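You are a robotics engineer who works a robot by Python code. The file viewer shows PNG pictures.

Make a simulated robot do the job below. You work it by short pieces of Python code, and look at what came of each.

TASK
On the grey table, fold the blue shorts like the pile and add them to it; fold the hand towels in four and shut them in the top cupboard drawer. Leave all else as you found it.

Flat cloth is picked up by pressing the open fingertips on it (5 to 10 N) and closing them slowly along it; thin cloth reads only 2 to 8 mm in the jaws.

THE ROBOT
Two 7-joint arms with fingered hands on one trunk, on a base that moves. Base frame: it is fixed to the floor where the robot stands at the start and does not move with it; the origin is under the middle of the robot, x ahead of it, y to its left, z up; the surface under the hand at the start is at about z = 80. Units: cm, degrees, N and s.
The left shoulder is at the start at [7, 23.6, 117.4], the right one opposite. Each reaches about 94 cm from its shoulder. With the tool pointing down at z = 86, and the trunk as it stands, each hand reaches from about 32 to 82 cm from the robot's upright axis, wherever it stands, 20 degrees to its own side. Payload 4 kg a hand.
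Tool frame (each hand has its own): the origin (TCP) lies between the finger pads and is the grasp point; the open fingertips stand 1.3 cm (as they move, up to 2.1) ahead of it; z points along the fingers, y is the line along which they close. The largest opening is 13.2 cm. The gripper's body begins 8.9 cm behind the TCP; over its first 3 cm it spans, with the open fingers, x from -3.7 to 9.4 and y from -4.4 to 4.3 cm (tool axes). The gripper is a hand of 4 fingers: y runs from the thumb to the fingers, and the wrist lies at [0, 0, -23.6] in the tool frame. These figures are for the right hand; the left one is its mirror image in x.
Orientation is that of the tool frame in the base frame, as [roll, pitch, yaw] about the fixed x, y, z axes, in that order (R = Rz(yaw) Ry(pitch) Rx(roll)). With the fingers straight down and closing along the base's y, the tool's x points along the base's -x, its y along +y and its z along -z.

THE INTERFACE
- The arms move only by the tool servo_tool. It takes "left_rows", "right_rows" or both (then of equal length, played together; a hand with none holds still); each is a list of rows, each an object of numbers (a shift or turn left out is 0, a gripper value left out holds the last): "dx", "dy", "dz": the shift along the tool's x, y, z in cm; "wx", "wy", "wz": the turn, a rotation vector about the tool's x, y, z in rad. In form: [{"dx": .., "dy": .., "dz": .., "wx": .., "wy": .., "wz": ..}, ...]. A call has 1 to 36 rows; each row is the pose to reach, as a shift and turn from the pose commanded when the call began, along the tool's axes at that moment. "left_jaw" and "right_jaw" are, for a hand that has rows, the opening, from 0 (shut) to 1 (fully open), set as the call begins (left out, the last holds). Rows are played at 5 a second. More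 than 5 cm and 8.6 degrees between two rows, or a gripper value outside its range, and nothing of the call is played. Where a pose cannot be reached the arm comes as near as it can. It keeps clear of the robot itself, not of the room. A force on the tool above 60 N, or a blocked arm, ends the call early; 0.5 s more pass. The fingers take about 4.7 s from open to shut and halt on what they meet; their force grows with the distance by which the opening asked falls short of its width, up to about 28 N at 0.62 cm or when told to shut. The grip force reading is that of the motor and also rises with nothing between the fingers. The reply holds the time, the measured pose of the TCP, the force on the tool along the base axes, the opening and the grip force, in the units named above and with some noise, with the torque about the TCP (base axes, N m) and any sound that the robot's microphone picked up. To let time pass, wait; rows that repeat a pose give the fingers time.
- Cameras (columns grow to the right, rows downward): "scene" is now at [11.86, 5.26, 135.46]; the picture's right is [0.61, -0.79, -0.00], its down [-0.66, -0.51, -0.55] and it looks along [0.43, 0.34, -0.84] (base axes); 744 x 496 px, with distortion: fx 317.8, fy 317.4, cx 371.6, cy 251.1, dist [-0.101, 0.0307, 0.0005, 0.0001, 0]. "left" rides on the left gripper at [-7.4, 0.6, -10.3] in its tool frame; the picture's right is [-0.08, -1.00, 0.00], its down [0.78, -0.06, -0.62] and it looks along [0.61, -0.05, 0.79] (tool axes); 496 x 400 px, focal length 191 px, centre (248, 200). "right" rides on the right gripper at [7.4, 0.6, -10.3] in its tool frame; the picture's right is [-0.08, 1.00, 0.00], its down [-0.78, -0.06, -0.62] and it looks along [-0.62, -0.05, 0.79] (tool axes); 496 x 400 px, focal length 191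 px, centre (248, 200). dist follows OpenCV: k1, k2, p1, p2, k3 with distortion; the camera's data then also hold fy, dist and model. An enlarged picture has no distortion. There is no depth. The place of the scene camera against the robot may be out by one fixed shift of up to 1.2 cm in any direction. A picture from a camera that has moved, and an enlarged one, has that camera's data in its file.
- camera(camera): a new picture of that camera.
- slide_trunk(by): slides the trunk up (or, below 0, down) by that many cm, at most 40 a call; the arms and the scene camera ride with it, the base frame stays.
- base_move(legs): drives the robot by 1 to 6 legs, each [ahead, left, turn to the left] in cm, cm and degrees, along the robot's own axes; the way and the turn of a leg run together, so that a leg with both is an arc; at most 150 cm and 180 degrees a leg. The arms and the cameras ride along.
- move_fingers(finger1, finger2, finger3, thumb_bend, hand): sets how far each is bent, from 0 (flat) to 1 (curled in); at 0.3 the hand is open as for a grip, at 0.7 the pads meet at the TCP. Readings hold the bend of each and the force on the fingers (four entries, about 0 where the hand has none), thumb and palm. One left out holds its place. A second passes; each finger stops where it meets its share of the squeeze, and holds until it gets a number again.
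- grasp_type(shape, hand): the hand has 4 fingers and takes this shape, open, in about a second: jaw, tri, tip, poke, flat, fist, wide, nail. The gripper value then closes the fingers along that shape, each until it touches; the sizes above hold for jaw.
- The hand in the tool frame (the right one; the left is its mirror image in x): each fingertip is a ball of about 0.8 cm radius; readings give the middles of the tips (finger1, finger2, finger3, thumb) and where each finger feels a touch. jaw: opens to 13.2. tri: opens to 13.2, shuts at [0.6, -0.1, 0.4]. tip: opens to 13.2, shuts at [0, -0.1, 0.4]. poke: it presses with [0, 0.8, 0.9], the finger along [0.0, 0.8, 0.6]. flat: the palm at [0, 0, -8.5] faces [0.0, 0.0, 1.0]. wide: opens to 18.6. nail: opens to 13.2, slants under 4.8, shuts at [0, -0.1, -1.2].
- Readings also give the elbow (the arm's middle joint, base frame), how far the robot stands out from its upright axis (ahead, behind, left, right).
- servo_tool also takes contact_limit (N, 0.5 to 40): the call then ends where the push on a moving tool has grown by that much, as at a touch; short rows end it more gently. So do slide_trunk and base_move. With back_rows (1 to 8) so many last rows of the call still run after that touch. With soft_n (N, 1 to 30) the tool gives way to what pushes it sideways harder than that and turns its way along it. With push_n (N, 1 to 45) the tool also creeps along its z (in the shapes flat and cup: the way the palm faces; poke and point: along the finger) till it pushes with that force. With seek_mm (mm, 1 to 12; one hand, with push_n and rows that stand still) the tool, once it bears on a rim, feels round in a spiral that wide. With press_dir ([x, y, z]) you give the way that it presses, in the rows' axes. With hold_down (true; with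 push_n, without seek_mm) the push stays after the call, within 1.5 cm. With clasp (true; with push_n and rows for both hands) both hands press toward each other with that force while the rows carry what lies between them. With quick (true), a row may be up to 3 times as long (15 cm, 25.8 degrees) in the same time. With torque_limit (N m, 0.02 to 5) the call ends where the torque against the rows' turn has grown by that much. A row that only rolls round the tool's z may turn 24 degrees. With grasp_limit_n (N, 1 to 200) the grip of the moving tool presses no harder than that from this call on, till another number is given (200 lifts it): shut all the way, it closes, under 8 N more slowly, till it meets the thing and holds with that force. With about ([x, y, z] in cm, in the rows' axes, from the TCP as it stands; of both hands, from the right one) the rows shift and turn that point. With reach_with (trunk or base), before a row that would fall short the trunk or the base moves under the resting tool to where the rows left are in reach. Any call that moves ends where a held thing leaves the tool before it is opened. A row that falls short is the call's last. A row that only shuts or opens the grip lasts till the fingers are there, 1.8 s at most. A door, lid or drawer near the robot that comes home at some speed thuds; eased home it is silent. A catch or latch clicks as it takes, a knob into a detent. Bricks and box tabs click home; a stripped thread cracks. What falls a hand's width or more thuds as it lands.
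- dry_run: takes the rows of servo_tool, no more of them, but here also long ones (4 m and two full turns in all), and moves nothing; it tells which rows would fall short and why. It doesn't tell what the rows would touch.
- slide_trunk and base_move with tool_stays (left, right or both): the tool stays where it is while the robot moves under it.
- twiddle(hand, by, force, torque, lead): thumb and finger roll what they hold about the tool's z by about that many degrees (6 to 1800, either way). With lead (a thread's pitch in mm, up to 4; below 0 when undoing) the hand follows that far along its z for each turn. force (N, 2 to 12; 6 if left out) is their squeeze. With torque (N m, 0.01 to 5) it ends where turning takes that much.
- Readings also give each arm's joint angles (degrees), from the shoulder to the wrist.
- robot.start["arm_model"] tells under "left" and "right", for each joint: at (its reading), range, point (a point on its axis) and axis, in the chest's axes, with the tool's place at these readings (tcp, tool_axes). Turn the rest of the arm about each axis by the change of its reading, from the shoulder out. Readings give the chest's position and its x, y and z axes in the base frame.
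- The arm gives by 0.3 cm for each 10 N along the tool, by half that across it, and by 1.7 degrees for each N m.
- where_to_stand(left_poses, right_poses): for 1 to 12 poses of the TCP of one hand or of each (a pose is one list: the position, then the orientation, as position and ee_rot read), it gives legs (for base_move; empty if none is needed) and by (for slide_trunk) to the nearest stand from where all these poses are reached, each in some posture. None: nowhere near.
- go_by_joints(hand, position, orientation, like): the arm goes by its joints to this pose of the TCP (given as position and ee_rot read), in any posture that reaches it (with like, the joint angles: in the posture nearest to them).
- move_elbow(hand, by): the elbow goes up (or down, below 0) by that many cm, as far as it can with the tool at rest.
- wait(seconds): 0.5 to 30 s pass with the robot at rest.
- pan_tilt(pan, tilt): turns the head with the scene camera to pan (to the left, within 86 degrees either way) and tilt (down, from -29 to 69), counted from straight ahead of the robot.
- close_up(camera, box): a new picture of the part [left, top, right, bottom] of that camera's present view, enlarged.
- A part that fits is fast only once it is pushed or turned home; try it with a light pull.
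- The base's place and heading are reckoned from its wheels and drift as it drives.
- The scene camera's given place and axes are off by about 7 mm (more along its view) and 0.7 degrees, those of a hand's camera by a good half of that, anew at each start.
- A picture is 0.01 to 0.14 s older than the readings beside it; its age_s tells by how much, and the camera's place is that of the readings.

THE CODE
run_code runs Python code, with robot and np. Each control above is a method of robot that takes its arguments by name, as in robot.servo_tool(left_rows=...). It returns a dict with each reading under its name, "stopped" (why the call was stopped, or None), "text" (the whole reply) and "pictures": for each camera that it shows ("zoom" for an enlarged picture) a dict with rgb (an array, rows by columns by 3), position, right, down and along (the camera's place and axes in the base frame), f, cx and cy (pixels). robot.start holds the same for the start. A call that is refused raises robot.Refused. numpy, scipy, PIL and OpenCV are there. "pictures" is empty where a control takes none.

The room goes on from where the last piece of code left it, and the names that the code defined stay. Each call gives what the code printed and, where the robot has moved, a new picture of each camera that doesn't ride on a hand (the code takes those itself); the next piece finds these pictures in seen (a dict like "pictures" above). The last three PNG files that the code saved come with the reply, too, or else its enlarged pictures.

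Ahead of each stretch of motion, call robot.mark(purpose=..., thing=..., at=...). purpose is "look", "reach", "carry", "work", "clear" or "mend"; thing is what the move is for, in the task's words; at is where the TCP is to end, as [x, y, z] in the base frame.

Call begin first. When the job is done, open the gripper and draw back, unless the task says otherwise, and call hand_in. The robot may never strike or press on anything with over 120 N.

Request:
begin()

```text
The code runs in /workdir/runs/start0.
clock: 0.0
left_position: [37.7, 39.55, 92.77]
left_ee_rot: [-179.6, -0.2, 179.7]
left_force: [0.0, 0.0, 0.0]
left_ft_torque: [0.0, 0.0, 0.0]
left_width: 13.17
left_gripper_force: 0.0
left_shape: jaw
left_bend: [0.3, 0.3, 0.3, 0.3]
left_finger forces: [0.0, 0.1, 0.0, 0.0, 0.0, 0.0]
left_fingertips: [[-2.26, 7.39, 0.46], [-0.01, 7.43, 0.5], [2.25, 7.4, 0.49], [0.0, -7.62, 0.36]]
left_joint angles: [-15.2, 115.9, 13.6, 129.9, -70.9, 17.1, -130.9]
left_elbow: [14.11, 54.5, 131.92]
right_position: [56.06, 3.94, 93.79]
right_ee_rot: [179.7, 0.3, -179.8]
right_force: [0.0, 0.0, 0.0]
right_ft_torque: [0.0, 0.0, 0.0]
right_width: 13.2
right_gripper_force: 0.1
right_shape: jaw
right_bend: [0.3, 0.3, 0.3, 0.3]
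right_finger forces: [0.0, 0.0, 0.1, 0.1, 0.1, 0.0]
right_fingertips: [[2.3, 7.42, 0.52], [0.06, 7.37, 0.44], [-2.29, 7.37, 0.5], [0.0, -7.48, 0.49]]
right_joint angles: [115.7, -1.4, -116.0, 77.4, -69.0, 30.4, 78.6]
right_elbow: [38.8, -19.9, 131.18]
trunk travel left (down, up): [-65.3, 28.7]
robot x, y, heading: [-0.14, -0.11, -0.1]
stands out: [61.0, 29.0, 63.0, 30.0]
chest position: [0.36, 0.22, 117.35]
chest axes: [[1.0, 0.0, -0.0032], [0.0, 1.0, -0.0019], [0.0032, 0.0019, 1.0]]
head pan, tilt: [38.0, 56.7]
at 0 s; pictures: scene
```

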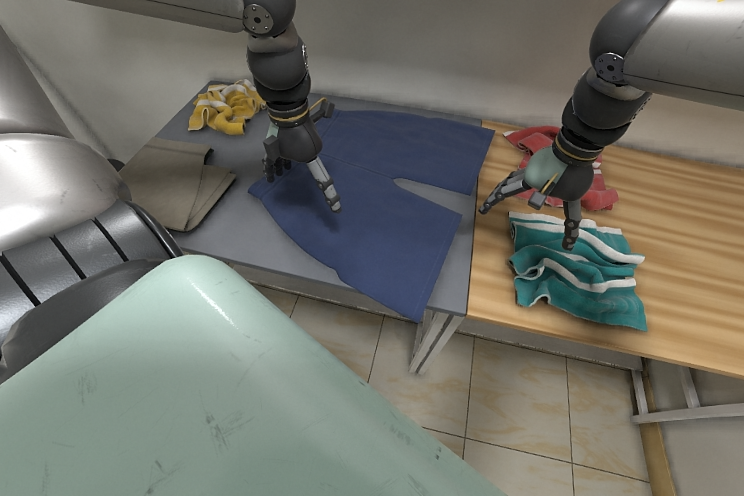

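```python
import json
for k,v in robot.start.items():
    if k not in ('pictures',): print(k, v if k!='text' else '')
p=robot.start['pictures']['scene']
print({k:v for k,v in p.items() if k!='rgb'})
from PIL import Image
r=robot.close_up(camera='scene',box=[100,60,340,260])
Image.fromarray(r['pictures']['zoom']['rgb']).save('z1.png')
r=robot.close_up(camera='scene',box=[230,80,530,340])
Image.fromarray(r['pictures']['zoom']['rgb']).save('z2.png')
r=robot.close_up(camera='scene',box=[460,100,700,350])
Image.fromarray(r['pictures']['zoom']['rgb']).save('z3.png')
print({k:v for k,v in r['pictures']['zoom'].items() if k!='rgb'}, r['pictures']['zoom']['rgb'].shape)
```

```text
stopped None
text 
clock 0.0
left_position [37.7, 39.55, 92.77]
left_ee_rot [-179.6, -0.2, 179.7]
left_force [0.0, 0.0, 0.0]
left_ft_torque [0.0, 0.0, 0.0]
left_width 13.17
left_gripper_force 0.0
left_shape jaw
left_bend [0.3, 0.3, 0.3, 0.3]
left_finger forces [0.0, 0.1, 0.0, 0.0, 0.0, 0.0]
left_fingertips [[-2.26, 7.39, 0.46], [-0.01, 7.43, 0.5], [2.25, 7.4, 0.49], [0.0, -7.62, 0.36]]
left_joint angles [-15.2, 115.9, 13.6, 129.9, -70.9, 17.1, -130.9]
left_elbow [14.11, 54.5, 131.92]
right_position [56.06, 3.94, 93.79]
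right_ee_rot [179.7, 0.3, -179.8]
right_force [0.0, 0.0, 0.0]
right_ft_torque [0.0, 0.0, 0.0]
right_width 13.2
right_gripper_force 0.1
right_shape jaw
right_bend [0.3, 0.3, 0.3, 0.3]
right_finger forces [0.0, 0.0, 0.1, 0.1, 0.1, 0.0]
right_fingertips [[2.3, 7.42, 0.52], [0.06, 7.37, 0.44], [-2.29, 7.37, 0.5], [0.0, -7.48, 0.49]]
right_joint angles [115.7, -1.4, -116.0, 77.4, -69.0, 30.4, 78.6]
right_elbow [38.8, -19.9, 131.18]
trunk travel left (down, up) [-65.3, 28.7]
robot x, y, heading [-0.14, -0.11, -0.1]
stands out [61.0, 29.0, 63.0, 30.0]
chest position [0.36, 0.22, 117.35]
chest axes [[1.0, 0.0, -0.0032], [0.0, 1.0, -0.0019], [0.0032, 0.0019, 1.0]]
head pan, tilt [38.0, 56.7]
arm_model {'left': {'at': [-15.18, 115.93, 13.62, 129.94, -70.91, 17.14, -130.94], 'range': [[-66.0, 170.0], [-23.0, 147.0], [-147.0, 147.0], [2.0, 144.0], [-84.0, 84.0], [-115.0, 115.0], [-172.0, 172.0]], 'point': [[6.62, 16.01, 0.08], [6.62, 23.33, 0.09], [7.8, 32.7, 4.51], [13.67, 54.22, 14.67], [35.26, 37.81, 6.96], [37.03, 39.29, -0.54], [37.05, 39.27, -6.04]], 'axis': [[0.0, -1.0, -0.0019], [0.9659, 0.0005, -0.2588], [-0.1131, -0.8986, -0.424], [0.0013, 0.4266, -0.9044], [-0.7246, -0.6229, -0.2948], [-0.6509, 0.7592, -0.0044], [-0.0029, 0.0032, 1.0]], 'slides': [False, False, False, False, False, False, False], 'tcp': [37.1, 39.21, -24.17], 'tool_axes': [[-1.0, 0.0058, -0.003], [0.0059, 1.0, -0.0032], [0.0029, -0.0032, -1.0]]}, 'right': {'at': [115.75, -1.45, -116.0, 77.42, -68.98, 30.38, 78.63], 'range': [[-66.0, 170.0], [-23.0, 147.0], [-147.0, 147.0], [2.0, 144.0], [-84.0, 84.0], [-115.0, 115.0], [-172.0, 172.0]], 'point': [[6.62, -16.44, 0.02], [6.62, -23.77, 0.01], [15.99, -23.52, 4.56], [38.39, -20.1, 13.93], [51.2, 4.1, 7.2], [55.17, 3.38, 0.47], [55.24, 3.43, -5.02]], 'axis': [[0.0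, -1.0, -0.0019], [0.4373, 0.0017, -0.8993], [0.899, 0.0244, 0.4372], [-0.403, 0.4368, 0.8042], [0.8401, -0.172, 0.5144], [0.1943, 0.9809, 0.0106], [0.0119, 0.0084, -0.9999]], 'slides': [False, False, False, False, False, False, False], 'tcp': [55.45, 3.58, -23.16], 'tool_axes': [[-0.9999, -0.0028, -0.012], [-0.0029, 1.0, 0.0084], [0.0119, 0.0084, -0.9999]]}}
{'position': array([ 11.86,   5.26, 135.46]), 'right': array([ 6.150e-01, -7.886e-01, -5.000e-04]), 'down': array([-0.6606, -0.5149, -0.5463]), 'along': array([ 0.4306,  0.3363, -0.8376]), 'f': 317.8, 'cx': 371.6, 'cy': 251.1, 'fy': 317.4, 'dist': array([-1.01e-01,  3.07e-02,  5.00e-04,  1.00e-04,  0.00e+00]), 'model': 'radial', 'age_s': 0.034}
{'position': array([ 11.86,   5.26, 135.46]), 'right': array([ 6.150e-01, -7.886e-01, -5.000e-04]), 'down': array([-0.6606, -0.5149, -0.5463]), 'along': array([ 0.4306,  0.3363, -0.8376]), 'f': 583.1, 'cx': -11.2, 'cy': 303.1, 'age_s': 0.034} (500, 744, 3)
at 0 s; pictures: z1.png, z2.png, z3.png
```

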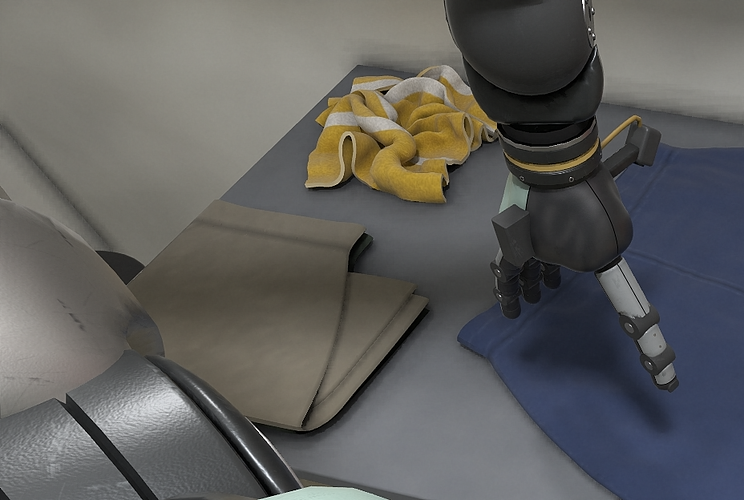

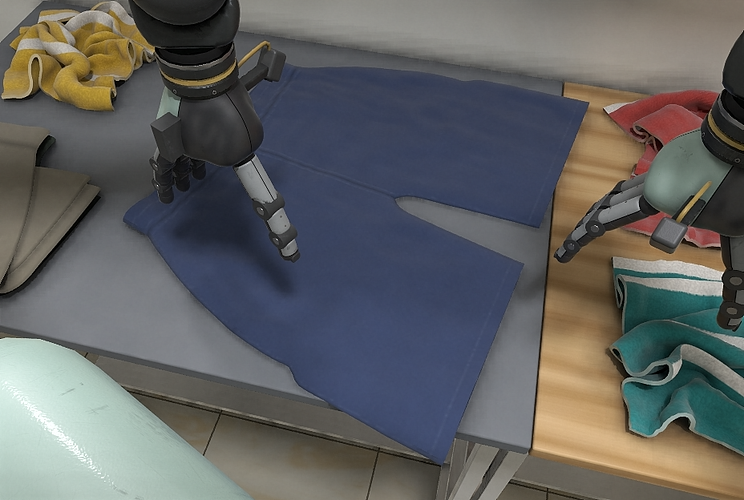

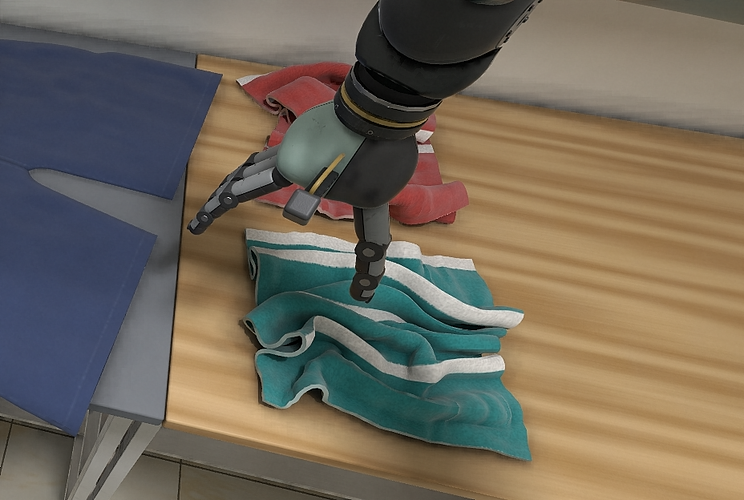

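```python
def save(p,name):
    Image.fromarray(p['rgb']).save(name)
PICS={}
PICS['s0']=robot.start['pictures']['scene']
def cam(c,name=None):
    r=robot.camera(camera=c); p=r['pictures'][c]
    if name:
        PICS[name]=p; save(p,name+'.png')
    return p
cam('left','l0'); cam('right','r0')
robot.mark(purpose='look',thing='cupboard and hand towels',at=[56.06,3.94,93.79])
r=robot.pan_tilt(pan=-40,tilt=35)
print(r['text'])
```

```text
clock: 1.9
left_position: [37.74, 39.58, 92.76]
left_ee_rot: [-179.5, -0.3, 179.7]
left_force: [-0.2, 0.0, 0.2]
left_ft_torque: [0.0, -0.03, 0.0]
left_width: 13.17
left_gripper_force: 0.0
left_shape: jaw
left_bend: [0.3, 0.3, 0.3, 0.3]
left_finger forces: [0.0, 0.0, 0.0, 0.0, 0.0, 0.0]
left_fingertips: [[-2.26, 7.39, 0.46], [-0.01, 7.43, 0.5], [2.25, 7.4, 0.49], [0.0, -7.62, 0.36]]
left_joint angles: [-15.3, 115.9, 13.6, 129.8, -70.9, 17.2, -131.1]
left_elbow: [14.11, 54.5, 131.92]
right_position: [56.02, 3.93, 93.8]
right_ee_rot: [179.8, 0.3, -179.8]
right_force: [0.0, 0.0, 0.0]
right_ft_torque: [0.0, 0.0, 0.0]
right_width: 13.2
right_gripper_force: 0.0
right_shape: jaw
right_bend: [0.3, 0.3, 0.3, 0.3]
right_finger forces: [0.0, 0.0, 0.0, 0.1, 0.0, 0.1]
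right_fingertips: [[2.3, 7.42, 0.52], [0.06, 7.37, 0.44], [-2.29, 7.37, 0.5], [0.0, -7.48, 0.49]]
right_joint angles: [115.8, -1.5, -116.0, 77.4, -69.1, 30.5, 78.6]
right_elbow: [38.81, -19.79, 131.19]
trunk travel left (down, up): [-65.3, 28.7]
robot x, y, heading: [-0.14, -0.11, -0.1]
stands out: [61.0, 29.0, 63.0, 30.0]
chest position: [0.36, 0.21, 117.35]
chest axes: [[1.0, 0.0, -0.0032], [0.0, 1.0, -0.0018], [0.0032, 0.0018, 1.0]]
head pan, tilt: [-39.9, 34.9]
at 2 s; pictures: scene, l0.png, r0.png
```

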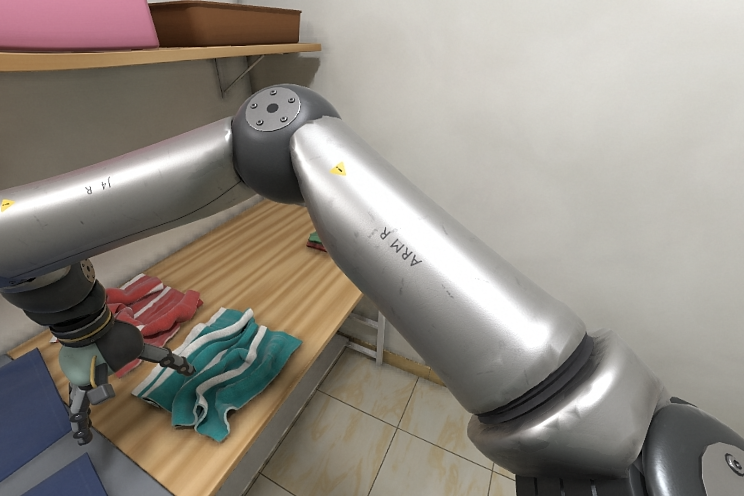

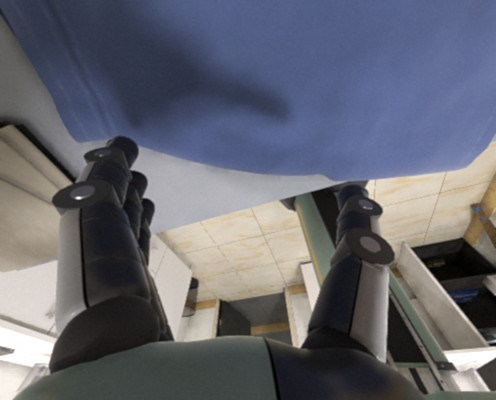

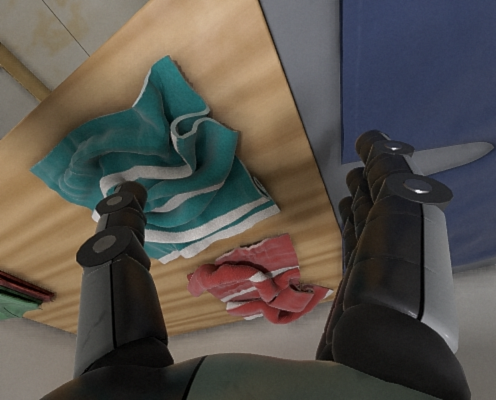

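```python
PICS['s1']=seen['scene']
def zoom(c,box,name,rot=0):
    r=robot.close_up(camera=c,box=box); p=r['pictures']['zoom']; PICS[name]=p
    im=Image.fromarray(p['rgb'])
    if rot: im=im.rotate(rot,expand=True)
    im.save(name+'.png'); return p
zoom('left',[130,170,496,400],'z1',180)
zoom('right',[0,220,130,350],'z2',180)
zoom('right',[0,20,360,340],'z3',180)
```

```text
at 2 s; pictures: z1.png, z2.png, z3.png
```

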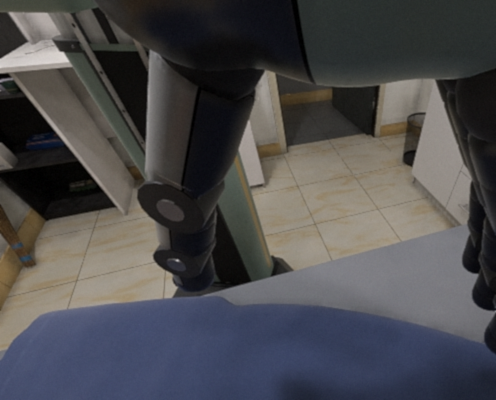

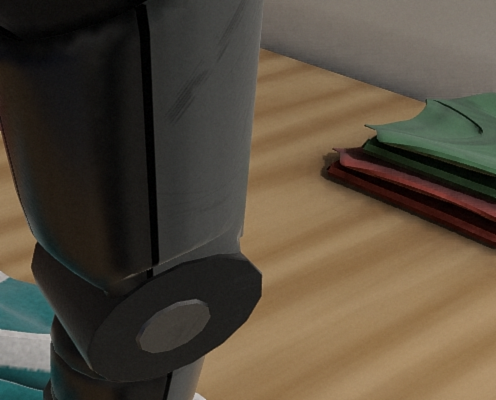

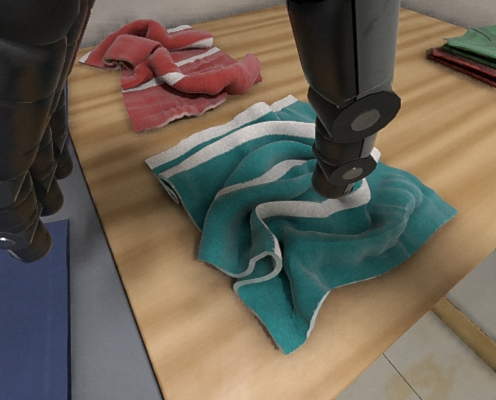

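```python
robot.mark(purpose='look',thing='cupboard',at=[37.7,39.55,92.77])
r=robot.pan_tilt(pan=86,tilt=30)
print(r['head pan, tilt'])
```

```text
[85.9, 29.9]
at 4 s; pictures: scene
```

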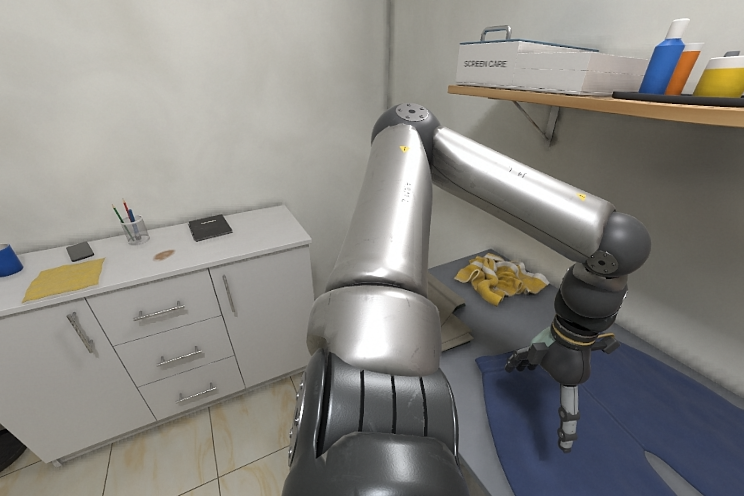

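```python
PICS['s2']=seen['scene']
print({k:v for k,v in seen['scene'].items() if k!='rgb'})
zoom('scene',[0,180,330,470],'z1')
zoom('scene',[410,230,570,360],'z2')
zoom('scene',[0,230,130,330],'z3')
```

```text
{'position': array([  6.23,  11.03, 139.97]), 'right': array([ 0.9974, -0.0719, -0.0031]), 'down': array([-0.0386, -0.4992, -0.8656]), 'along': array([ 0.0607,  0.8635, -0.5007]), 'f': 317.8, 'cx': 371.6, 'cy': 251.1, 'fy': 317.4, 'dist': array([-1.01e-01,  3.07e-02,  5.00e-04,  1.00e-04,  0.00e+00]), 'model': 'radial', 'age_s': 0.04}
at 4 s; pictures: z1.png, z2.png, z3.png
```

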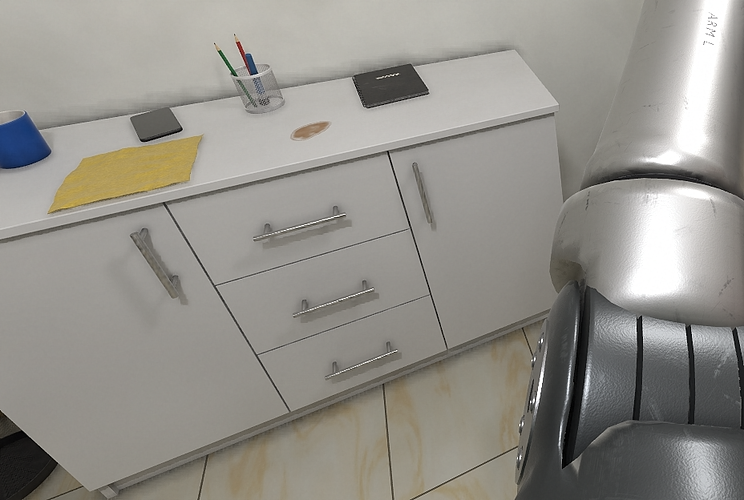

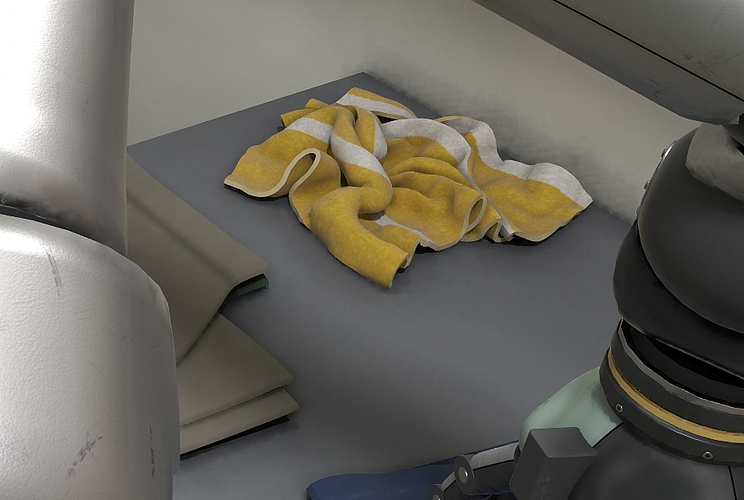

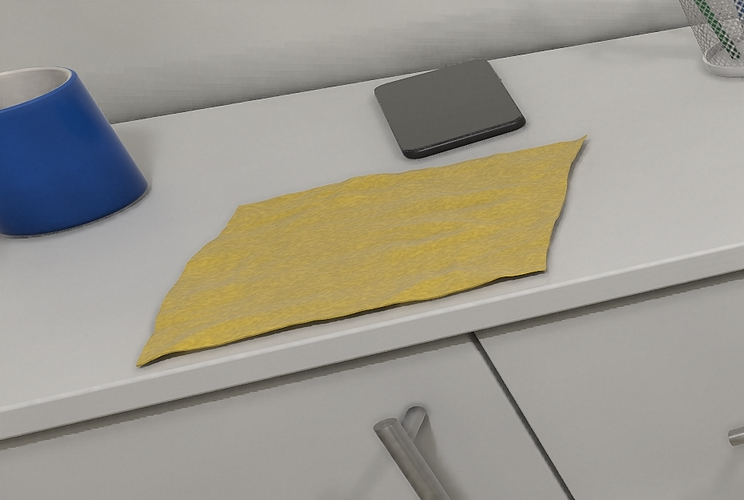

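```python
import cv2
from scipy.spatial.transform import Rotation as Rot
from PIL import ImageDraw
def Kd(p):
    K=np.array([[p['f'],0,p['cx']],[0,p.get('fy',p['f']),p['cy']],[0,0,1.]])
    d=np.array(p['dist']) if 'dist' in p else np.zeros(5)
    return K,d
def ray(p,u,v):
    K,d=Kd(p)
    n=cv2.undistortPointsIter(np.array([[[u,v]]],float),K,d,None,None,(3,50,1e-9))[0,0]
    r=n[0]*np.array(p['right'])+n[1]*np.array(p['down'])+np.array(p['along'])
    return np.array(p['position'],float), r/np.linalg.norm(r)
def bp(p,u,v,z=80.):
    o,r=ray(p,u,v); t=(z-o[2])/r[2]; return o+t*r
def proj(p,P):
    P=np.asarray(P,float); q=P-np.array(p['position'])
    X=q@np.array(p['right']);Y=q@np.array(p['down']);Z=q@np.array(p['along'])
    Zs=np.where(Z>1e-3,Z,1e-3)
    x=X/Zs;y=Y/Zs
    K,d=Kd(p); r2=x*x+y*y
    rad=1+d[0]*r2+d[1]*r2*r2+d[4]*r2**3
    xd=x*rad+2*d[2]*x*y+d[3]*(r2+2*x*x); yd=y*rad+d[2]*(r2+2*y*y)+2*d[3]*x*y
    u=K[0,0]*xd+K[0,2]; v=K[1,1]*yd+K[1,2]
    bad=(Z<=1e-3)|(r2>5)
    return np.stack([np.where(bad,-1e4,u),np.where(bad,-1e4,v)],-1)
def tri(obs):
    A=np.zeros((3,3));b=np.zeros(3);L=[]
    for p,u,v in obs:
        o,r=ray(p,u,v);M=np.eye(3)-np.outer(r,r);A+=M;b+=M@o;L.append((o,M))
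    X=np.linalg.solve(A,b)
    return X,[float(np.linalg.norm(M@(X-o))) for o,M in L]
def topmap(ps,xr,yr,z=80.,s=8,name=None,grid=10,pts=None):
    # picture up = +x, picture left = +y
    if isinstance(ps,dict): ps=[ps]
    xs=np.arange(xr[1],xr[0],-1/s); ys=np.arange(yr[1],yr[0],-1/s)
    Y,X=np.meshgrid(ys,xs); P=np.stack([X,Y,np.full_like(X,z)],-1)
    out=np.zeros(X.shape+(3,),np.uint8)
    for p in ps:
        uv=proj(p,P).astype(np.float32)
        im=cv2.remap(p['rgb'],uv[...,0],uv[...,1],cv2.INTER_CUBIC)
        h,w=p['rgb'].shape[:2]
        m=(uv[...,0]>=1)&(uv[...,0]<w-2)&(uv[...,1]>=1)&(uv[...,1]<h-2)
        out[m]=im[m]
    I=Image.fromarray(out).convert('RGBA'); O=Image.new('RGBA',I.size,(0,0,0,0)); D=ImageDraw.Draw(O)
    if grid:
        for x in np.arange(np.ceil(xr[0]/grid)*grid,xr[1]+.01,grid):
            D.line([(0,(xr[1]-x)*s),(I.size[0],(xr[1]-x)*s)],fill=(255,255,255,70)); D.text((2,(xr[1]-x)*s+1),'x%g'%x,fill=(255,255,0,255))
        for y in np.arange(np.ceil(yr[0]/grid)*grid,yr[1]+.01,grid):
            D.line([((yr[1]-y)*s,0),((yr[1]-y)*s,I.size[1])],fill=(255,255,255,70)); D.text(((yr[1]-y)*s+2,I.size[1]-12),'y%g'%y,fill=(255,255,0,255))
    if pts is not None:
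        for i,q in enumerate(pts):
            c=((yr[1]-q[1])*s,(xr[1]-q[0])*s); D.ellipse([c[0]-3,c[1]-3,c[0]+3,c[1]+3],outline=(255,0,255,255)); D.text((c[0]+4,c[1]),str(i),fill=(255,0,255,255))
    I=Image.alpha_composite(I,O).convert('RGB')
    if name: I.save(name+'.png')
    return out
topmap(PICS['s0'],(10,100),(-50,110),s=7,name='m0')
topmap(PICS['s1'],(10,100),(-110,40),s=7,name='m1')
topmap(PICS['s2'],(10,100),(0,110),s=7,name='m2');
```

```text
at 4 s; pictures: m0.png, m1.png, m2.png
```

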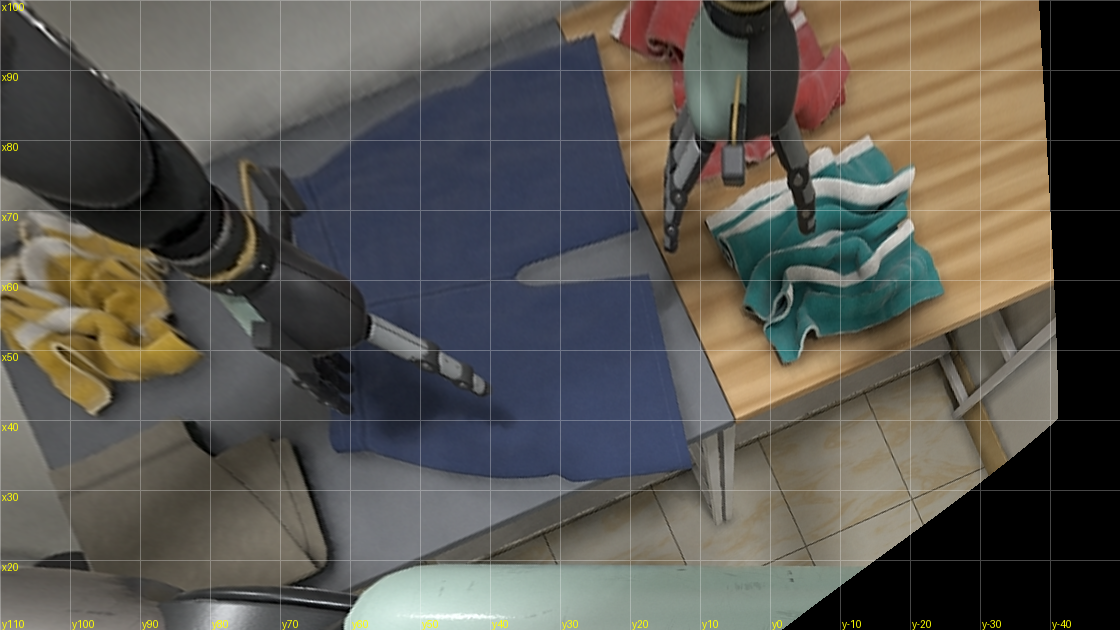

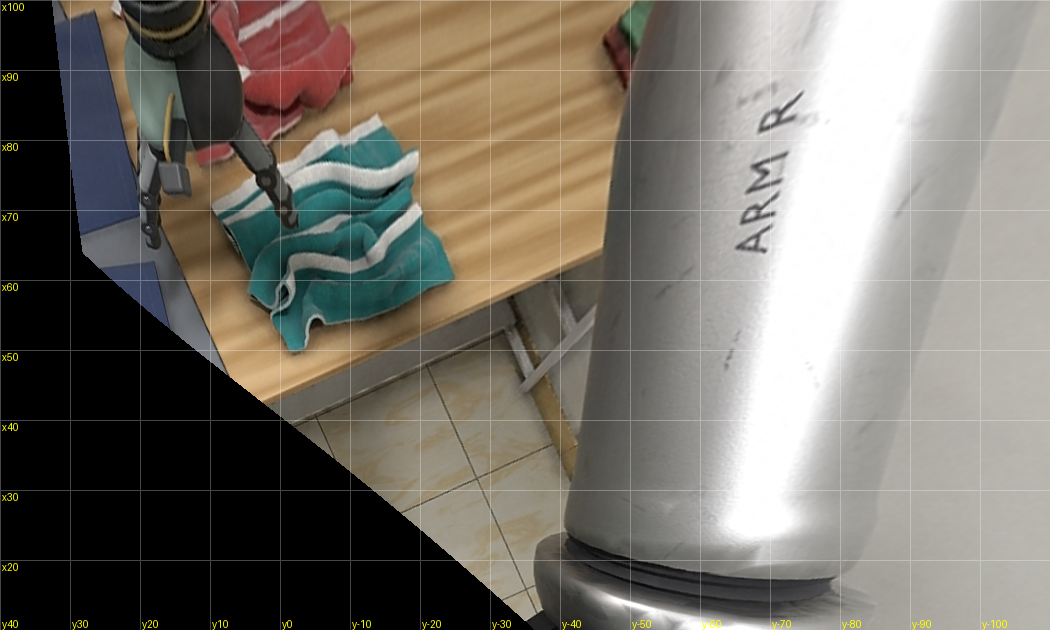

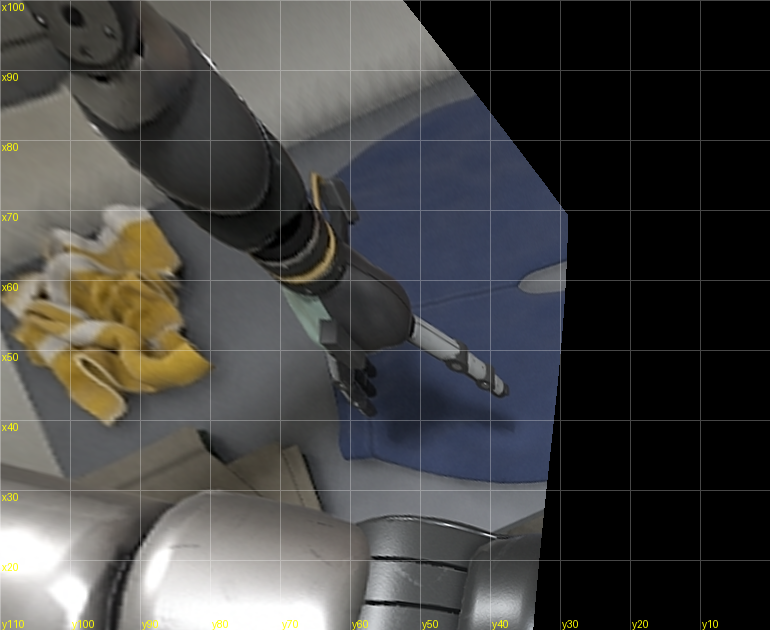

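```python
import time
s0,s1,s2,l0,r0=[PICS[k] for k in ('s0','s1','s2','l0','r0')]
print(tri([(s0,461,215),(r0,343,163)]))
print(tri([(s0,393,180),(r0,494,146)]))
print(tri([(s0,647,330),(r0,31,169)]))
print(tri([(s0,248,191),(l0,73,139)]))
print(tri([(s0,248,191),(s2,476,360)]))
for n,(u,v) in dict(fr=(466,316),br=(482,120),bl=(210,81),f1=(215,257),wfr=(744,372),wb=(744,172)).items(): print(n,bp(s0,u,v).round(1))
print('bl',bp(s2,491,249).round(1))
topmap(r0,(10,100),(-50,60),s=7,name='m0')
topmap(l0,(0,70),(-10,110),s=7,name='m1');
```

```text
(array([63.77616225, 18.42660148, 76.63243322]), [0.20326196623564002, 0.2032619662356248])
(array([61.12789022, 36.86713552, 79.24446308]), [0.3217868076825522, 0.32178680768257995])
(array([ 58.41299258, -24.71055797,  81.13634692]), [0.7464103691848684, 0.7464103691848594])
(array([35.23647227, 60.41467225, 80.82118164]), [0.49667829287947624, 0.49667829287951576])
(array([33.57829655, 57.91299911, 83.56435708]), [0.5431223301814858, 0.5431223301814919])
fr [39.8  4.8 80. ]
br [97.2 30.3 80. ]
bl [ 61.6 115.3  80. ]
f1 [18.9 52.7 80. ]
wfr [ 60.9 -40.7  80. ]
wb [124.2 -37.5  80. ]
bl [ 59.5 112.5  80. ]
at 4 s; pictures: m0.png, m1.png
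```

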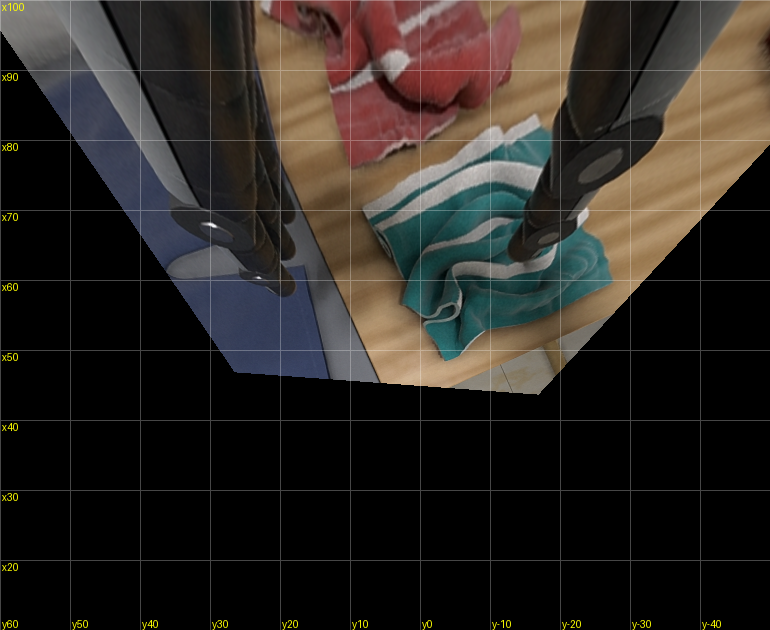

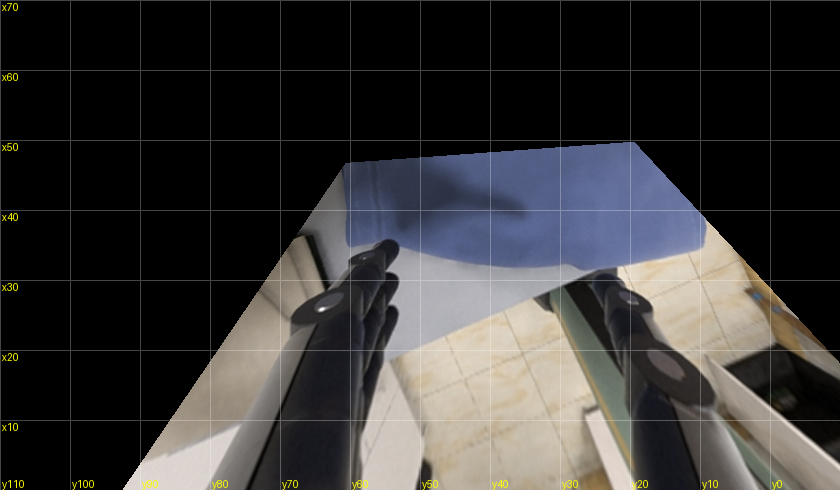

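```python
TH=np.radians(23.8); O=np.array([39.8,4.8,0.])
U=np.array([np.cos(TH),np.sin(TH),0]); V=np.array([-np.sin(TH),np.cos(TH),0]); Z=np.array([0,0,1.])
def T2B(u,v,z=80.): return O+u*U+v*V+z*Z
def B2T(P):
    d=np.asarray(P,float)-O; return np.stack([d@U,d@V,d@Z],-1)
print('leg foot',B2T(bp(s0,415,372,0)).round(1))
print('wood leg',B2T(bp(s0,637,421,0)).round(1))
for z in (20,30,40): print('col',z,bp(l0,297,200,z).round(1),bp(l0,283,203,z).round(1))
# shelf: left end back lies on the wall u=64
for (p,u,v) in [(s2,448,88),(s2,552,143),(s2,555,107),(s2,744,113),(s1,320,46),(s1,0,58),(s1,222,93),(s1,215,60)]:
    o,r=ray(p,u,v); ot=B2T(o); rt=np.array([r@U,r@V,r[2]])
    print((u,v),[ (ot+rt*(uu-ot[0])/rt[0]).round(0) for uu in (35,42,64)])
# cupboard floor line
for (u,v) in [(57,467),(303,372)]: print('cup floor',bp(s2,u,v,0).round(1),B2T(bp(s2,u,v,0)).round(1))
zoom('left',[260,170,400,310],'z1',180)
zoom('left',[0,100,200,300],'z2',180);
```

```text
leg foot [6.8 1.4 0. ]
wood leg [  7.6 -89.2   0. ]
col 20 [-18.4   7.7  20. ] [-21.   15.1  20. ]
col 30 [-10.7  11.6  30. ] [-13.   18.1  30. ]
col 40 [-3.1 15.5 40. ] [-5.1 21.1 40. ]
(448, 88) [array([ 35.,  94., 136.]), array([ 42., 102., 136.]), array([ 64., 128., 135.])]
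(552, 143) [array([ 35.,  60., 128.]), array([ 42.,  64., 126.]), array([ 64.,  78., 122.])]
(555, 107) [array([ 35.,  61., 135.]), array([ 42.,  65., 134.]), array([ 64.,  80., 132.])]
(744, 113) [array([ 35.,  34., 136.]), array([ 42.,  35., 136.]), array([ 64.,  40., 135.])]
(320, 46) [array([ 35., -93., 137.]), array([  42., -103.,  137.]), array([  64., -136.,  136.])]
(0, 58) [array([ 35., -19., 138.]), array([ 42., -21., 138.]), array([ 64., -28., 137.])]
(222, 93) [array([ 35., -53., 129.]), array([ 42., -59., 128.]), array([ 64., -77., 124.])]
(215, 60) [array([ 35., -53., 136.]), array([ 42., -59., 135.]), array([ 64., -77., 134.])]
cup floor [-122.2   81.3    0. ] [-117.3  135.4    0. ]
cup floor [-22.9 125.8   0. ] [ -8.5 136.    0. ]
at 4 s; pictures: z1.png, z2.png
```

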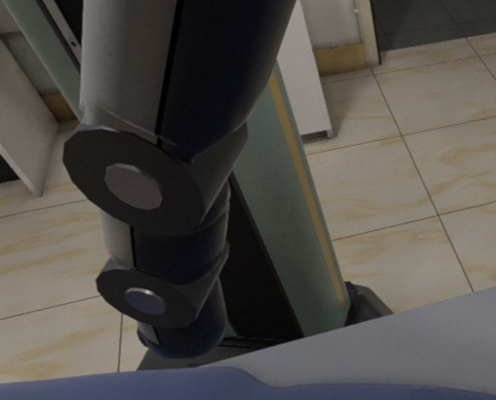

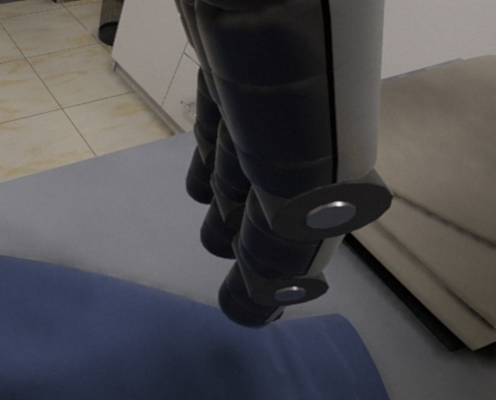

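```python
from scipy.optimize import least_squares
from scipy.interpolate import PchipInterpolator, CubicSpline
from scipy.spatial.transform import Slerp
AM=robot.start['arm_model']
def fk(h,q,full=False):
    m=AM[h]; R=np.eye(3); t=np.zeros(3); pts=[]
    for i in range(7):
        a=np.array(m['axis'][i]);a=a/np.linalg.norm(a); p=np.array(m['point'][i])
        pts.append(R@p+t)
        Ri=Rot.from_rotvec(a*np.radians(q[i]-m['at'][i])).as_matrix()
        t=R@(p-Ri@p)+t; R=R@Ri
    P=R@np.array(m['tcp'])+t; RT=R@np.array(m['tool_axes']).T
    return (P,RT,pts) if full else (P,RT)
def ik(h,P,R,q0,w=0.002):
    rg=np.array(AM[h]['range']); lo=rg[:,0]+3; hi=rg[:,1]-3
    q0=np.clip(q0,lo+.01,hi-.01)
    def f(q):
        p,r=fk(h,q)
        return np.r_[p-P,30*Rot.from_matrix(r@R.T).as_rotvec(),w*(q-q0)]
    s=least_squares(f,q0,bounds=(lo,hi),max_nfev=60)
    e=f(s.x); return s.x,np.linalg.norm(e[:3]),np.degrees(np.linalg.norm(e[3:6])/30)
ST={}
def upd(r):
    for k,v in r.items():
        if k not in('pictures','text'): ST[k]=v
    return r
upd(r) if 'left_position' in r else upd(robot.start)
def pose(h):
    return np.array(ST[h+'_position'],float),Rot.from_euler('xyz',ST[h+'_ee_rot'],degrees=True).as_matrix()
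RT=np.stack([U,V,Z],1)   # table axes in base frame
def ori(yaw=0.,lean=(0,0)):
    # yaw: turn (deg) from 'fingers side = +v'; lean: direction of the fingers, degrees toward +u, +v
    R0=np.array([[-1,0,0],[0,1,0],[0,0,-1.]])
    R=Rot.from_euler('z',yaw,degrees=True).as_matrix()@R0
    a=np.array([lean[0],lean[1],0.]); 
    if np.linalg.norm(a)>1e-6:
        ax=np.cross([0,0,-1.],a/np.linalg.norm(a)); R=Rot.from_rotvec(ax*np.radians(np.linalg.norm(a))).as_matrix()@R
    return RT@R
def chest_of(bu,bv,hd=0,z=117.35):
    Rc=RT@Rot.from_euler('z',hd,degrees=True).as_matrix(); return T2B(bu,bv,z)+Rc@np.array([.5,0,0]),Rc
def test(h,seq,base,q0=None,show=True):
    c,Rc=chest_of(*base); q=np.array(ST[h+'_joint angles'] if q0 is None else q0,float); out=[]
    for (u,v,z,yaw,lean) in seq:
        q,e,ea=ik(h,Rc.T@(T2B(u,v,z)-c),Rc.T@ori(yaw,lean),q)
        el=B2T(c+Rc@fk(h,q,True)[2][3])
        if show: print(h,(u,v,z,yaw,lean),q.round(0),'err %.1f %.1f'%(e,ea),'elbow',el.round(0))
        out.append((e,ea))
    return q
print(fk('right',ST['right_joint angles'])[0]+ST['chest position'])
for base in [(-28,24,0,117),(-28,24,0,107)]:
    print(base)
    test('left',[(30,45,93,-13,(0,0)),(55,43,81.5,-13,(0,0)),(55,43,81.5,-13,(15,0)),(38,47,100,-13,(20,0)),(20,52,83,-13,(40,0)),(20,52,83,-13,(60,0))],base)
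    test('right',[(30,0,93,-13,(0,0)),(56,-1,81.5,-13,(0,0)),(56,-1,81.5,-13,(15,0)),(27,4,106,-13,(20,0)),(0,10,83,-13,(0,0)),(0,10,83,-13,(30,0))],base)
```

```text
[55.81343956  3.76295212 94.16348109]
(-28, 24, 0, 117)
left (30, 45, 93, -13, (0, 0)) [ -63.  144.   62.   96.  -73.   20. -135.] err 1.5 2.9 elbow [  6.  65. 129.]
left (55, 43, 81.5, -13, (0, 0)) [ -63.  144.   41.   85.  -37.   17. -139.] err 16.9 22.3 elbow [  6.  66. 128.]
left (55, 43, 81.5, -13, (15, 0)) [ -63.  144.   40.   88.  -31.    7. -139.] err 14.9 16.1 elbow [  6.  66. 128.]
left (38, 47, 100, -13, (20, 0)) [ -61.  144.   66.   90.  -71.    8. -139.] err 0.0 0.0 elbow [  6.  65. 131.]
left (20, 52, 83, -13, (40, 0)) [ -63.  116.   34.  139.  -35.  -49. -142.] err 0.0 0.0 elbow [ -5.  78. 122.]
left (20, 52, 83, -13, (60, 0)) [ -62.  144.   -1.  139.   37.  -67. -169.] err 2.0 6.5 elbow [  5.  68. 128.]
right (30, 0, 93, -13, (0, 0)) [ 121.   32. -127.   91.  -70.   25.   69.] err 0.0 0.0 elbow [  7. -16. 131.]
right (56, -1, 81.5, -13, (0, 0)) [  90.    3. -144.   19.  -52.   46.   51.] err 5.6 10.7 elbow [ 14.   0. 115.]
right (56, -1, 81.5, -13, (15, 0)) [  88.    2. -144.   16.  -45.   41.   54.] err 1.9 3.3 elbow [ 14.   1. 113.]
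right (27, 4, 106, -13, (20, 0)) [ 143.   36. -126.  115.  -65.   18.   87.] err 0.0 0.0 elbow [ -2. -18. 140.]
right (0, 10, 83, -13, (0, 0)) [  94.   31. -103.  141.  -81.   -3.  122.] err 2.3 3.3 elbow [ 10. -15. 118.]
right (0, 10, 83, -13, (30, 0)) [ 104.  -13. -127.  141.  -81.  -27.  169.] err 7.7 8.4 elbow [ 12.  11. 123.]
(-28, 24, 0, 107)
left (30, 45, 93, -13, (0, 0)) [ -55.  144.   65.   94.  -81.   27. -138.] err 1.7 4.3 elbow [  4.  65. 123.]
left (55, 43, 81.5, -13, (0, 0)) [ -63.  144.   52.   80.  -49.   19. -143.] err 13.8 22.4 elbow [  6.  66. 119.]
left (55, 43, 81.5, -13, (15, 0)) [ -63.  144.   50.   83.  -43.   10. -142.] err 11.2 15.9 elbow [  6.  66. 119.]
left (38, 47, 100, -13, (20, 0)) [ -55.  144.   73.   86.  -81.   13. -144.] err 0.7 1.8 elbow [  4.  65. 124.]
left (20, 52, 83, -13, (40, 0)) [ -63.  110.   63.  141.  -67.  -31. -127.] err 1.8 1.8 elbow [ -7.  79. 113.]
left (20, 52, 83, -13, (60, 0)) [ -46.  144.  -11.  141.   38.  -56. -169.] err 4.9 1.9 elbow [  1.  68. 124.]
right (30, 0, 93, -13, (0, 0)) [ 130.   29. -126.   87.  -79.   35.   63.] err 0.0 0.0 elbow [  5. -14. 126.]
right (56, -1, 81.5, -13, (0, 0)) [  99.    3. -144.   22.  -60.   49.   47.] err 5.5 11.1 elbow [ 14.   0. 110.]
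right (56, -1, 81.5, -13, (15, 0)) [  98.    2. -144.   19.  -53.   45.   50.] err 1.7 3.2 elbow [ 14.   1. 109.]
right (27, 4, 106, -13, (20, 0)) [ 150.   33. -123.  105.  -73.   30.   80.] err 0.0 0.0 elbow [ -4. -16. 133.]
right (0, 10, 83, -13, (0, 0)) [110.  32. -95. 141. -81.  21. 122.] err 3.6 5.3 elbow [  8. -16. 118.]
right (0, 10, 83, -13, (30, 0)) [ 122.   -2. -103.  141.  -81.    5.  155.] err 9.6 14.2 elbow [  9.   5. 125.]
at 4 s; pictures: none, as the robot has not moved
```

```python
rng=np.random.default_rng(0)
def allik(h,P,R,n=25):
    rg=np.array(AM[h]['range']); sols=[]
    for i in range(n):
        q,e,ea=ik(h,P,R,rng.uniform(rg[:,0]+10,rg[:,1]-10),w=0.0005)
        if e<.2 and ea<.5: sols.append(q)
    return sols
def margin(h,q):
    rg=np.array(AM[h]['range']); return np.minimum(q-rg[:,0],rg[:,1]-q).min()
def show(h,u,v,z,yaw,lean,base,n=25,top=6):
    c,Rc=chest_of(*base); S=allik(h,Rc.T@(T2B(u,v,z)-c),Rc.T@ori(yaw,lean),n)
    S.sort(key=lambda q:-margin(h,q)); print(h,(u,v,z,yaw,lean),base,len(S))
    for q in S[:top]: print('   ',q.round(0),'m %.0f'%margin(h,q),'elbow',B2T(c+Rc@fk(h,q,True)[2][3]).round(0))
t=time.time()
show('left',25,45,81.5,0,(0,0),(-28,24,0,117),top=12)
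show('right',25,3,81.5,0,(0,0),(-28,24,0,117),top=12)
show('left',25,45,81.5,0,(0,0),(-28,24,0,132),top=12)
show('left',48,45,81.5,0,(0,0),(-28,24,0,117))
show('left',5,45,81.5,0,(0,0),(-28,24,0,132))
print(time.time()-t)
```

```text
left (25, 45, 81.5, 0, (0, 0)) (-28, 24, 0, 117) 4
    [  91.   39. -100.   98.  -81.   -0. -121.] m 3 elbow [  8.  67. 117.]
    [  91.   39. -100.   98.  -81.   -0. -121.] m 3 elbow [  8.  67. 117.]
    [  91.   39. -100.   98.  -81.   -0. -121.] m 3 elbow [  8.  67. 117.]
    [  91.   39. -100.   98.  -81.   -0. -121.] m 3 elbow [  8.  67. 117.]
right (25, 3, 81.5, 0, (0, 0)) (-28, 24, 0, 117) 6
    [ 102.   36. -116.  100.  -70.    6.   63.] m 14 elbow [  8. -18. 122.]
    [  95.   38. -105.   99.  -78.    2.   60.] m 6 elbow [  8. -19. 119.]
    [  94.   38. -104.   99.  -79.    2.   60.] m 5 elbow [  8. -19. 118.]
    [  92.   39. -100.   98.  -81.    0.   59.] m 3 elbow [  8. -19. 117.]
    [  92.   39. -100.   98.  -81.    0.   59.] m 3 elbow [  8. -19. 117.]
    [  92.   39. -100.   98.  -81.    0.   59.] m 3 elbow [  8. -19. 117.]
left (25, 45, 81.5, 0, (0, 0)) (-28, 24, 0, 132) 16
    [  12.   -1.   -2.   93.   -1. -105.   94.] m 10 elbow [-10.  47.  99.]
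    [  12.   -0.   -4.   93.    4. -105.   91.] m 10 elbow [-10.  47.  99.]
    [  12.   -2.    1.   93.   -9. -105.   99.] m 10 elbow [-10.  46.  99.]
    [  12.    1.   -7.   93.   11. -105.   86.] m 10 elbow [-10.  48.  99.]
    [  13.   -5.    5.   92.  -21. -106.  107.] m 9 elbow [-10.  45.  99.]
    [  14.    4.  -12.   92.   25. -106.   77.] m 9 elbow [-10.  49.  99.]
    [  14.    4.  -13.   92.   26. -106.   76.] m 9 elbow [-10.  49.  99.]
    [  15.    6.  -16.   91.   35. -107.   70.] m 8 elbow [-9. 50. 99.]
    [  65.   36.  -86.   83.  -77.  -18. -136.] m 7 elbow [  6.  65. 120.]
    [  18.    9.  -23.   88.   53. -109.   59.] m 6 elbow [ -7.  51. 100.]
    [  96.   24. -141.   90.  -42.    6. -114.] m 6 elbow [ 12.  59. 133.]
    [  19.   10.  -25.   87.   57. -110.   56.] m 5 elbow [ -7.  52. 100.]
left (48, 45, 81.5, 0, (0, 0)) (-28, 24, 0, 117) 8
    [ 66.  -1.   1.  27. -13. -94. 103.] m 21 elbow [ 12.  47. 106.]
    [ 65.  -1.  -0.  28.  -5. -94.  96.] m 21 elbow [ 12.  47. 106.]
    [ 66.  -3.  -2.  27.  13. -94.  81.] m 20 elbow [ 12.  45. 106.]
    [ 68.  -4.  -2.  23.  22. -92.  73.] m 19 elbow [ 13.  45. 107.]
    [ 76.  -5.   2.   8.  30. -83.  65.] m 6 elbow [ 13.  44. 112.]
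    [ 78.   1.  -4.   5. -29. -82. 118.] m 3 elbow [ 14.  48. 113.]
left (5, 45, 81.5, 0, (0, 0)) (-28, 24, 0, 132) 14
    [  90.   39. -136.  125.  -50.  -24. -103.] m 11 elbow [  7.  68. 130.]
    [ -21.    1.   -4.  126.   -2. -106.   96.] m 9 elbow [-30.  48.  99.]
    [ -21.    4.   -7.  126.    5. -106.   93.] m 9 elbow [-30.  50.  99.]
    [ -21.   -3.    0.  126.  -11. -106.   99.] m 9 elbow [-30.  45.  99.]
    [ -21.   -5.    2.  126.  -16. -106.  101.] m 9 elbow [-30.  44.  99.]
    [ -19.   11.  -14.  126.   20. -106.   88.] m 9 elbow [-29.  53.  99.]
4.348658800125122
at 4 s; pictures: none, as the robot has not moved
```

```python
QE=np.array([110,25,-125,85,-68,20,65.])
for base in [(-24,30,0,117),(-21,33,0,117),(-19,34,0,117),(-21,33,0,122)]:
    print(base)
    for ln in (0,10):
        test('left',[(54.5,41,81.3,180,(ln,0))],base,QE)
        test('right',[(56,1,81.3,0,(ln,0))],base,QE)
def tmap(ps,ur,vr,z=80.,s=8,name=None,grid=10,pts=None,lines=None):
    # table frame: picture up = +u, picture left = +v
    if isinstance(ps,dict): ps=[ps]
    us=ur[1]-(np.arange(int((ur[1]-ur[0])*s))+.5)/s; vs=vr[1]-(np.arange(int((vr[1]-vr[0])*s))+.5)/s
    VV,UU=np.meshgrid(vs,us); P=O+UU[...,None]*U+VV[...,None]*V+z*Z
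    out=np.zeros(UU.shape+(3,),np.uint8)
    for p in ps:
        uv=proj(p,P).astype(np.float32)
        im=cv2.remap(p['rgb'],uv[...,0],uv[...,1],cv2.INTER_CUBIC)
        h,w=p['rgb'].shape[:2]
        m=(uv[...,0]>=1)&(uv[...,0]<w-2)&(uv[...,1]>=1)&(uv[...,1]<h-2)
        out[m]=im[m]
    I=Image.fromarray(out).convert('RGBA'); Ov=Image.new('RGBA',I.size,(0,0,0,0)); D=ImageDraw.Draw(Ov)
    px=lambda q:((vr[1]-q[1])*s,(ur[1]-q[0])*s)
    if grid:
        for x in np.arange(np.ceil(ur[0]/grid)*grid,ur[1]+.01,grid):
            D.line([(0,(ur[1]-x)*s),(I.size[0],(ur[1]-x)*s)],fill=(255,255,255,60)); D.text((2,(ur[1]-x)*s+1),'u%g'%x,fill=(255,255,0,255))
        for y in np.arange(np.ceil(vr[0]/grid)*grid,vr[1]+.01,grid):
            D.line([((vr[1]-y)*s,0),((vr[1]-y)*s,I.size[1])],fill=(255,255,255,60)); D.text(((vr[1]-y)*s+2,I.size[1]-12),'v%g'%y,fill=(255,255,0,255))
    if pts is not None:
        for i,q in enumerate(pts):
            c=px(q); D.ellipse([c[0]-3,c[1]-3,c[0]+3,c[1]+3],outline=(255,0,255,255)); D.text((c[0]+4,c[1]),str(i),fill=(255,0,255,255))
    for L in (lines or []): D.line([px(q) for q in L],fill=(0,255,0,200))
    I=Image.alpha_composite(I,Ov).convert('RGB')
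    if name: I.save(name+'.png')
    return out
tmap(s0,(-10,70),(-45,100),s=8,name='m0');
```

```text
(-24, 30, 0, 117)
left (54.5, 41, 81.3, 180, (0, 0)) [  91.   -8. -144.   21.  -56.   47.   47.] err 3.4 6.6 elbow [ 17.  47. 115.]
right (56, 1, 81.3, 0, (0, 0)) [  91.    6. -144.   20.  -56.   47.   32.] err 3.7 7.3 elbow [ 18.   5. 115.]
left (54.5, 41, 81.3, 180, (10, 0)) [  90.   -9. -144.   19.  -53.   42.   49.] err 1.0 1.8 elbow [ 17.  46. 115.]
right (56, 1, 81.3, 0, (10, 0)) [  89.    5. -144.   18.  -51.   44.   35.] err 1.1 2.1 elbow [ 18.   5. 114.]
(-21, 33, 0, 117)
left (54.5, 41, 81.3, 180, (0, 0)) [  92.  -11. -144.   23.  -58.   48.   49.] err 2.2 4.4 elbow [ 20.  48. 116.]
right (56, 1, 81.3, 0, (0, 0)) [  91.    8. -144.   21.  -59.   48.   28.] err 2.4 4.7 elbow [ 21.   6. 115.]
left (54.5, 41, 81.3, 180, (10, 0)) [  94.   -9. -144.   31.  -51.   40.   57.] err 0.0 0.0 elbow [ 20.  49. 117.]
right (56, 1, 81.3, 0, (10, 0)) [  94.   12. -144.   30.  -49.   41.   37.] err 0.0 0.0 elbow [ 21.   4. 117.]
(-19, 34, 0, 117)
left (54.5, 41, 81.3, 180, (0, 0)) [  92.  -12. -144.   23.  -60.   48.   50.] err 1.4 2.8 elbow [ 22.  48. 116.]
right (56, 1, 81.3, 0, (0, 0)) [  91.    9. -144.   21.  -61.   48.   26.] err 1.5 3.0 elbow [ 23.   7. 115.]
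left (54.5, 41, 81.3, 180, (10, 0)) [  98.   -5. -137.   42.  -53.   31.   59.] err 0.0 0.0 elbow [ 23.  52. 120.]
right (56, 1, 81.3, 0, (10, 0)) [  99.   18. -143.   45.  -47.   34.   41.] err 0.0 0.0 elbow [ 22.   1. 120.]
(-21, 33, 0, 122)
left (54.5, 41, 81.3, 180, (0, 0)) [  87.  -11. -144.   21.  -54.   45.   50.] err 2.6 4.9 elbow [ 20.  48. 118.]
right (56, 1, 81.3, 0, (0, 0)) [  86.    8. -144.   19.  -54.   46.   31.] err 2.6 5.1 elbow [ 21.   6. 117.]
left (54.5, 41, 81.3, 180, (10, 0)) [  85.  -12. -144.   19.  -52.   39.   52.] err 0.2 0.4 elbow [ 19.  47. 117.]
right (56, 1, 81.3, 0, (10, 0)) [  85.    8. -144.   18.  -48.   43.   35.] err 0.1 0.1 elbow [ 20.   6. 116.]
at 4 s; pictures: m0.png
```

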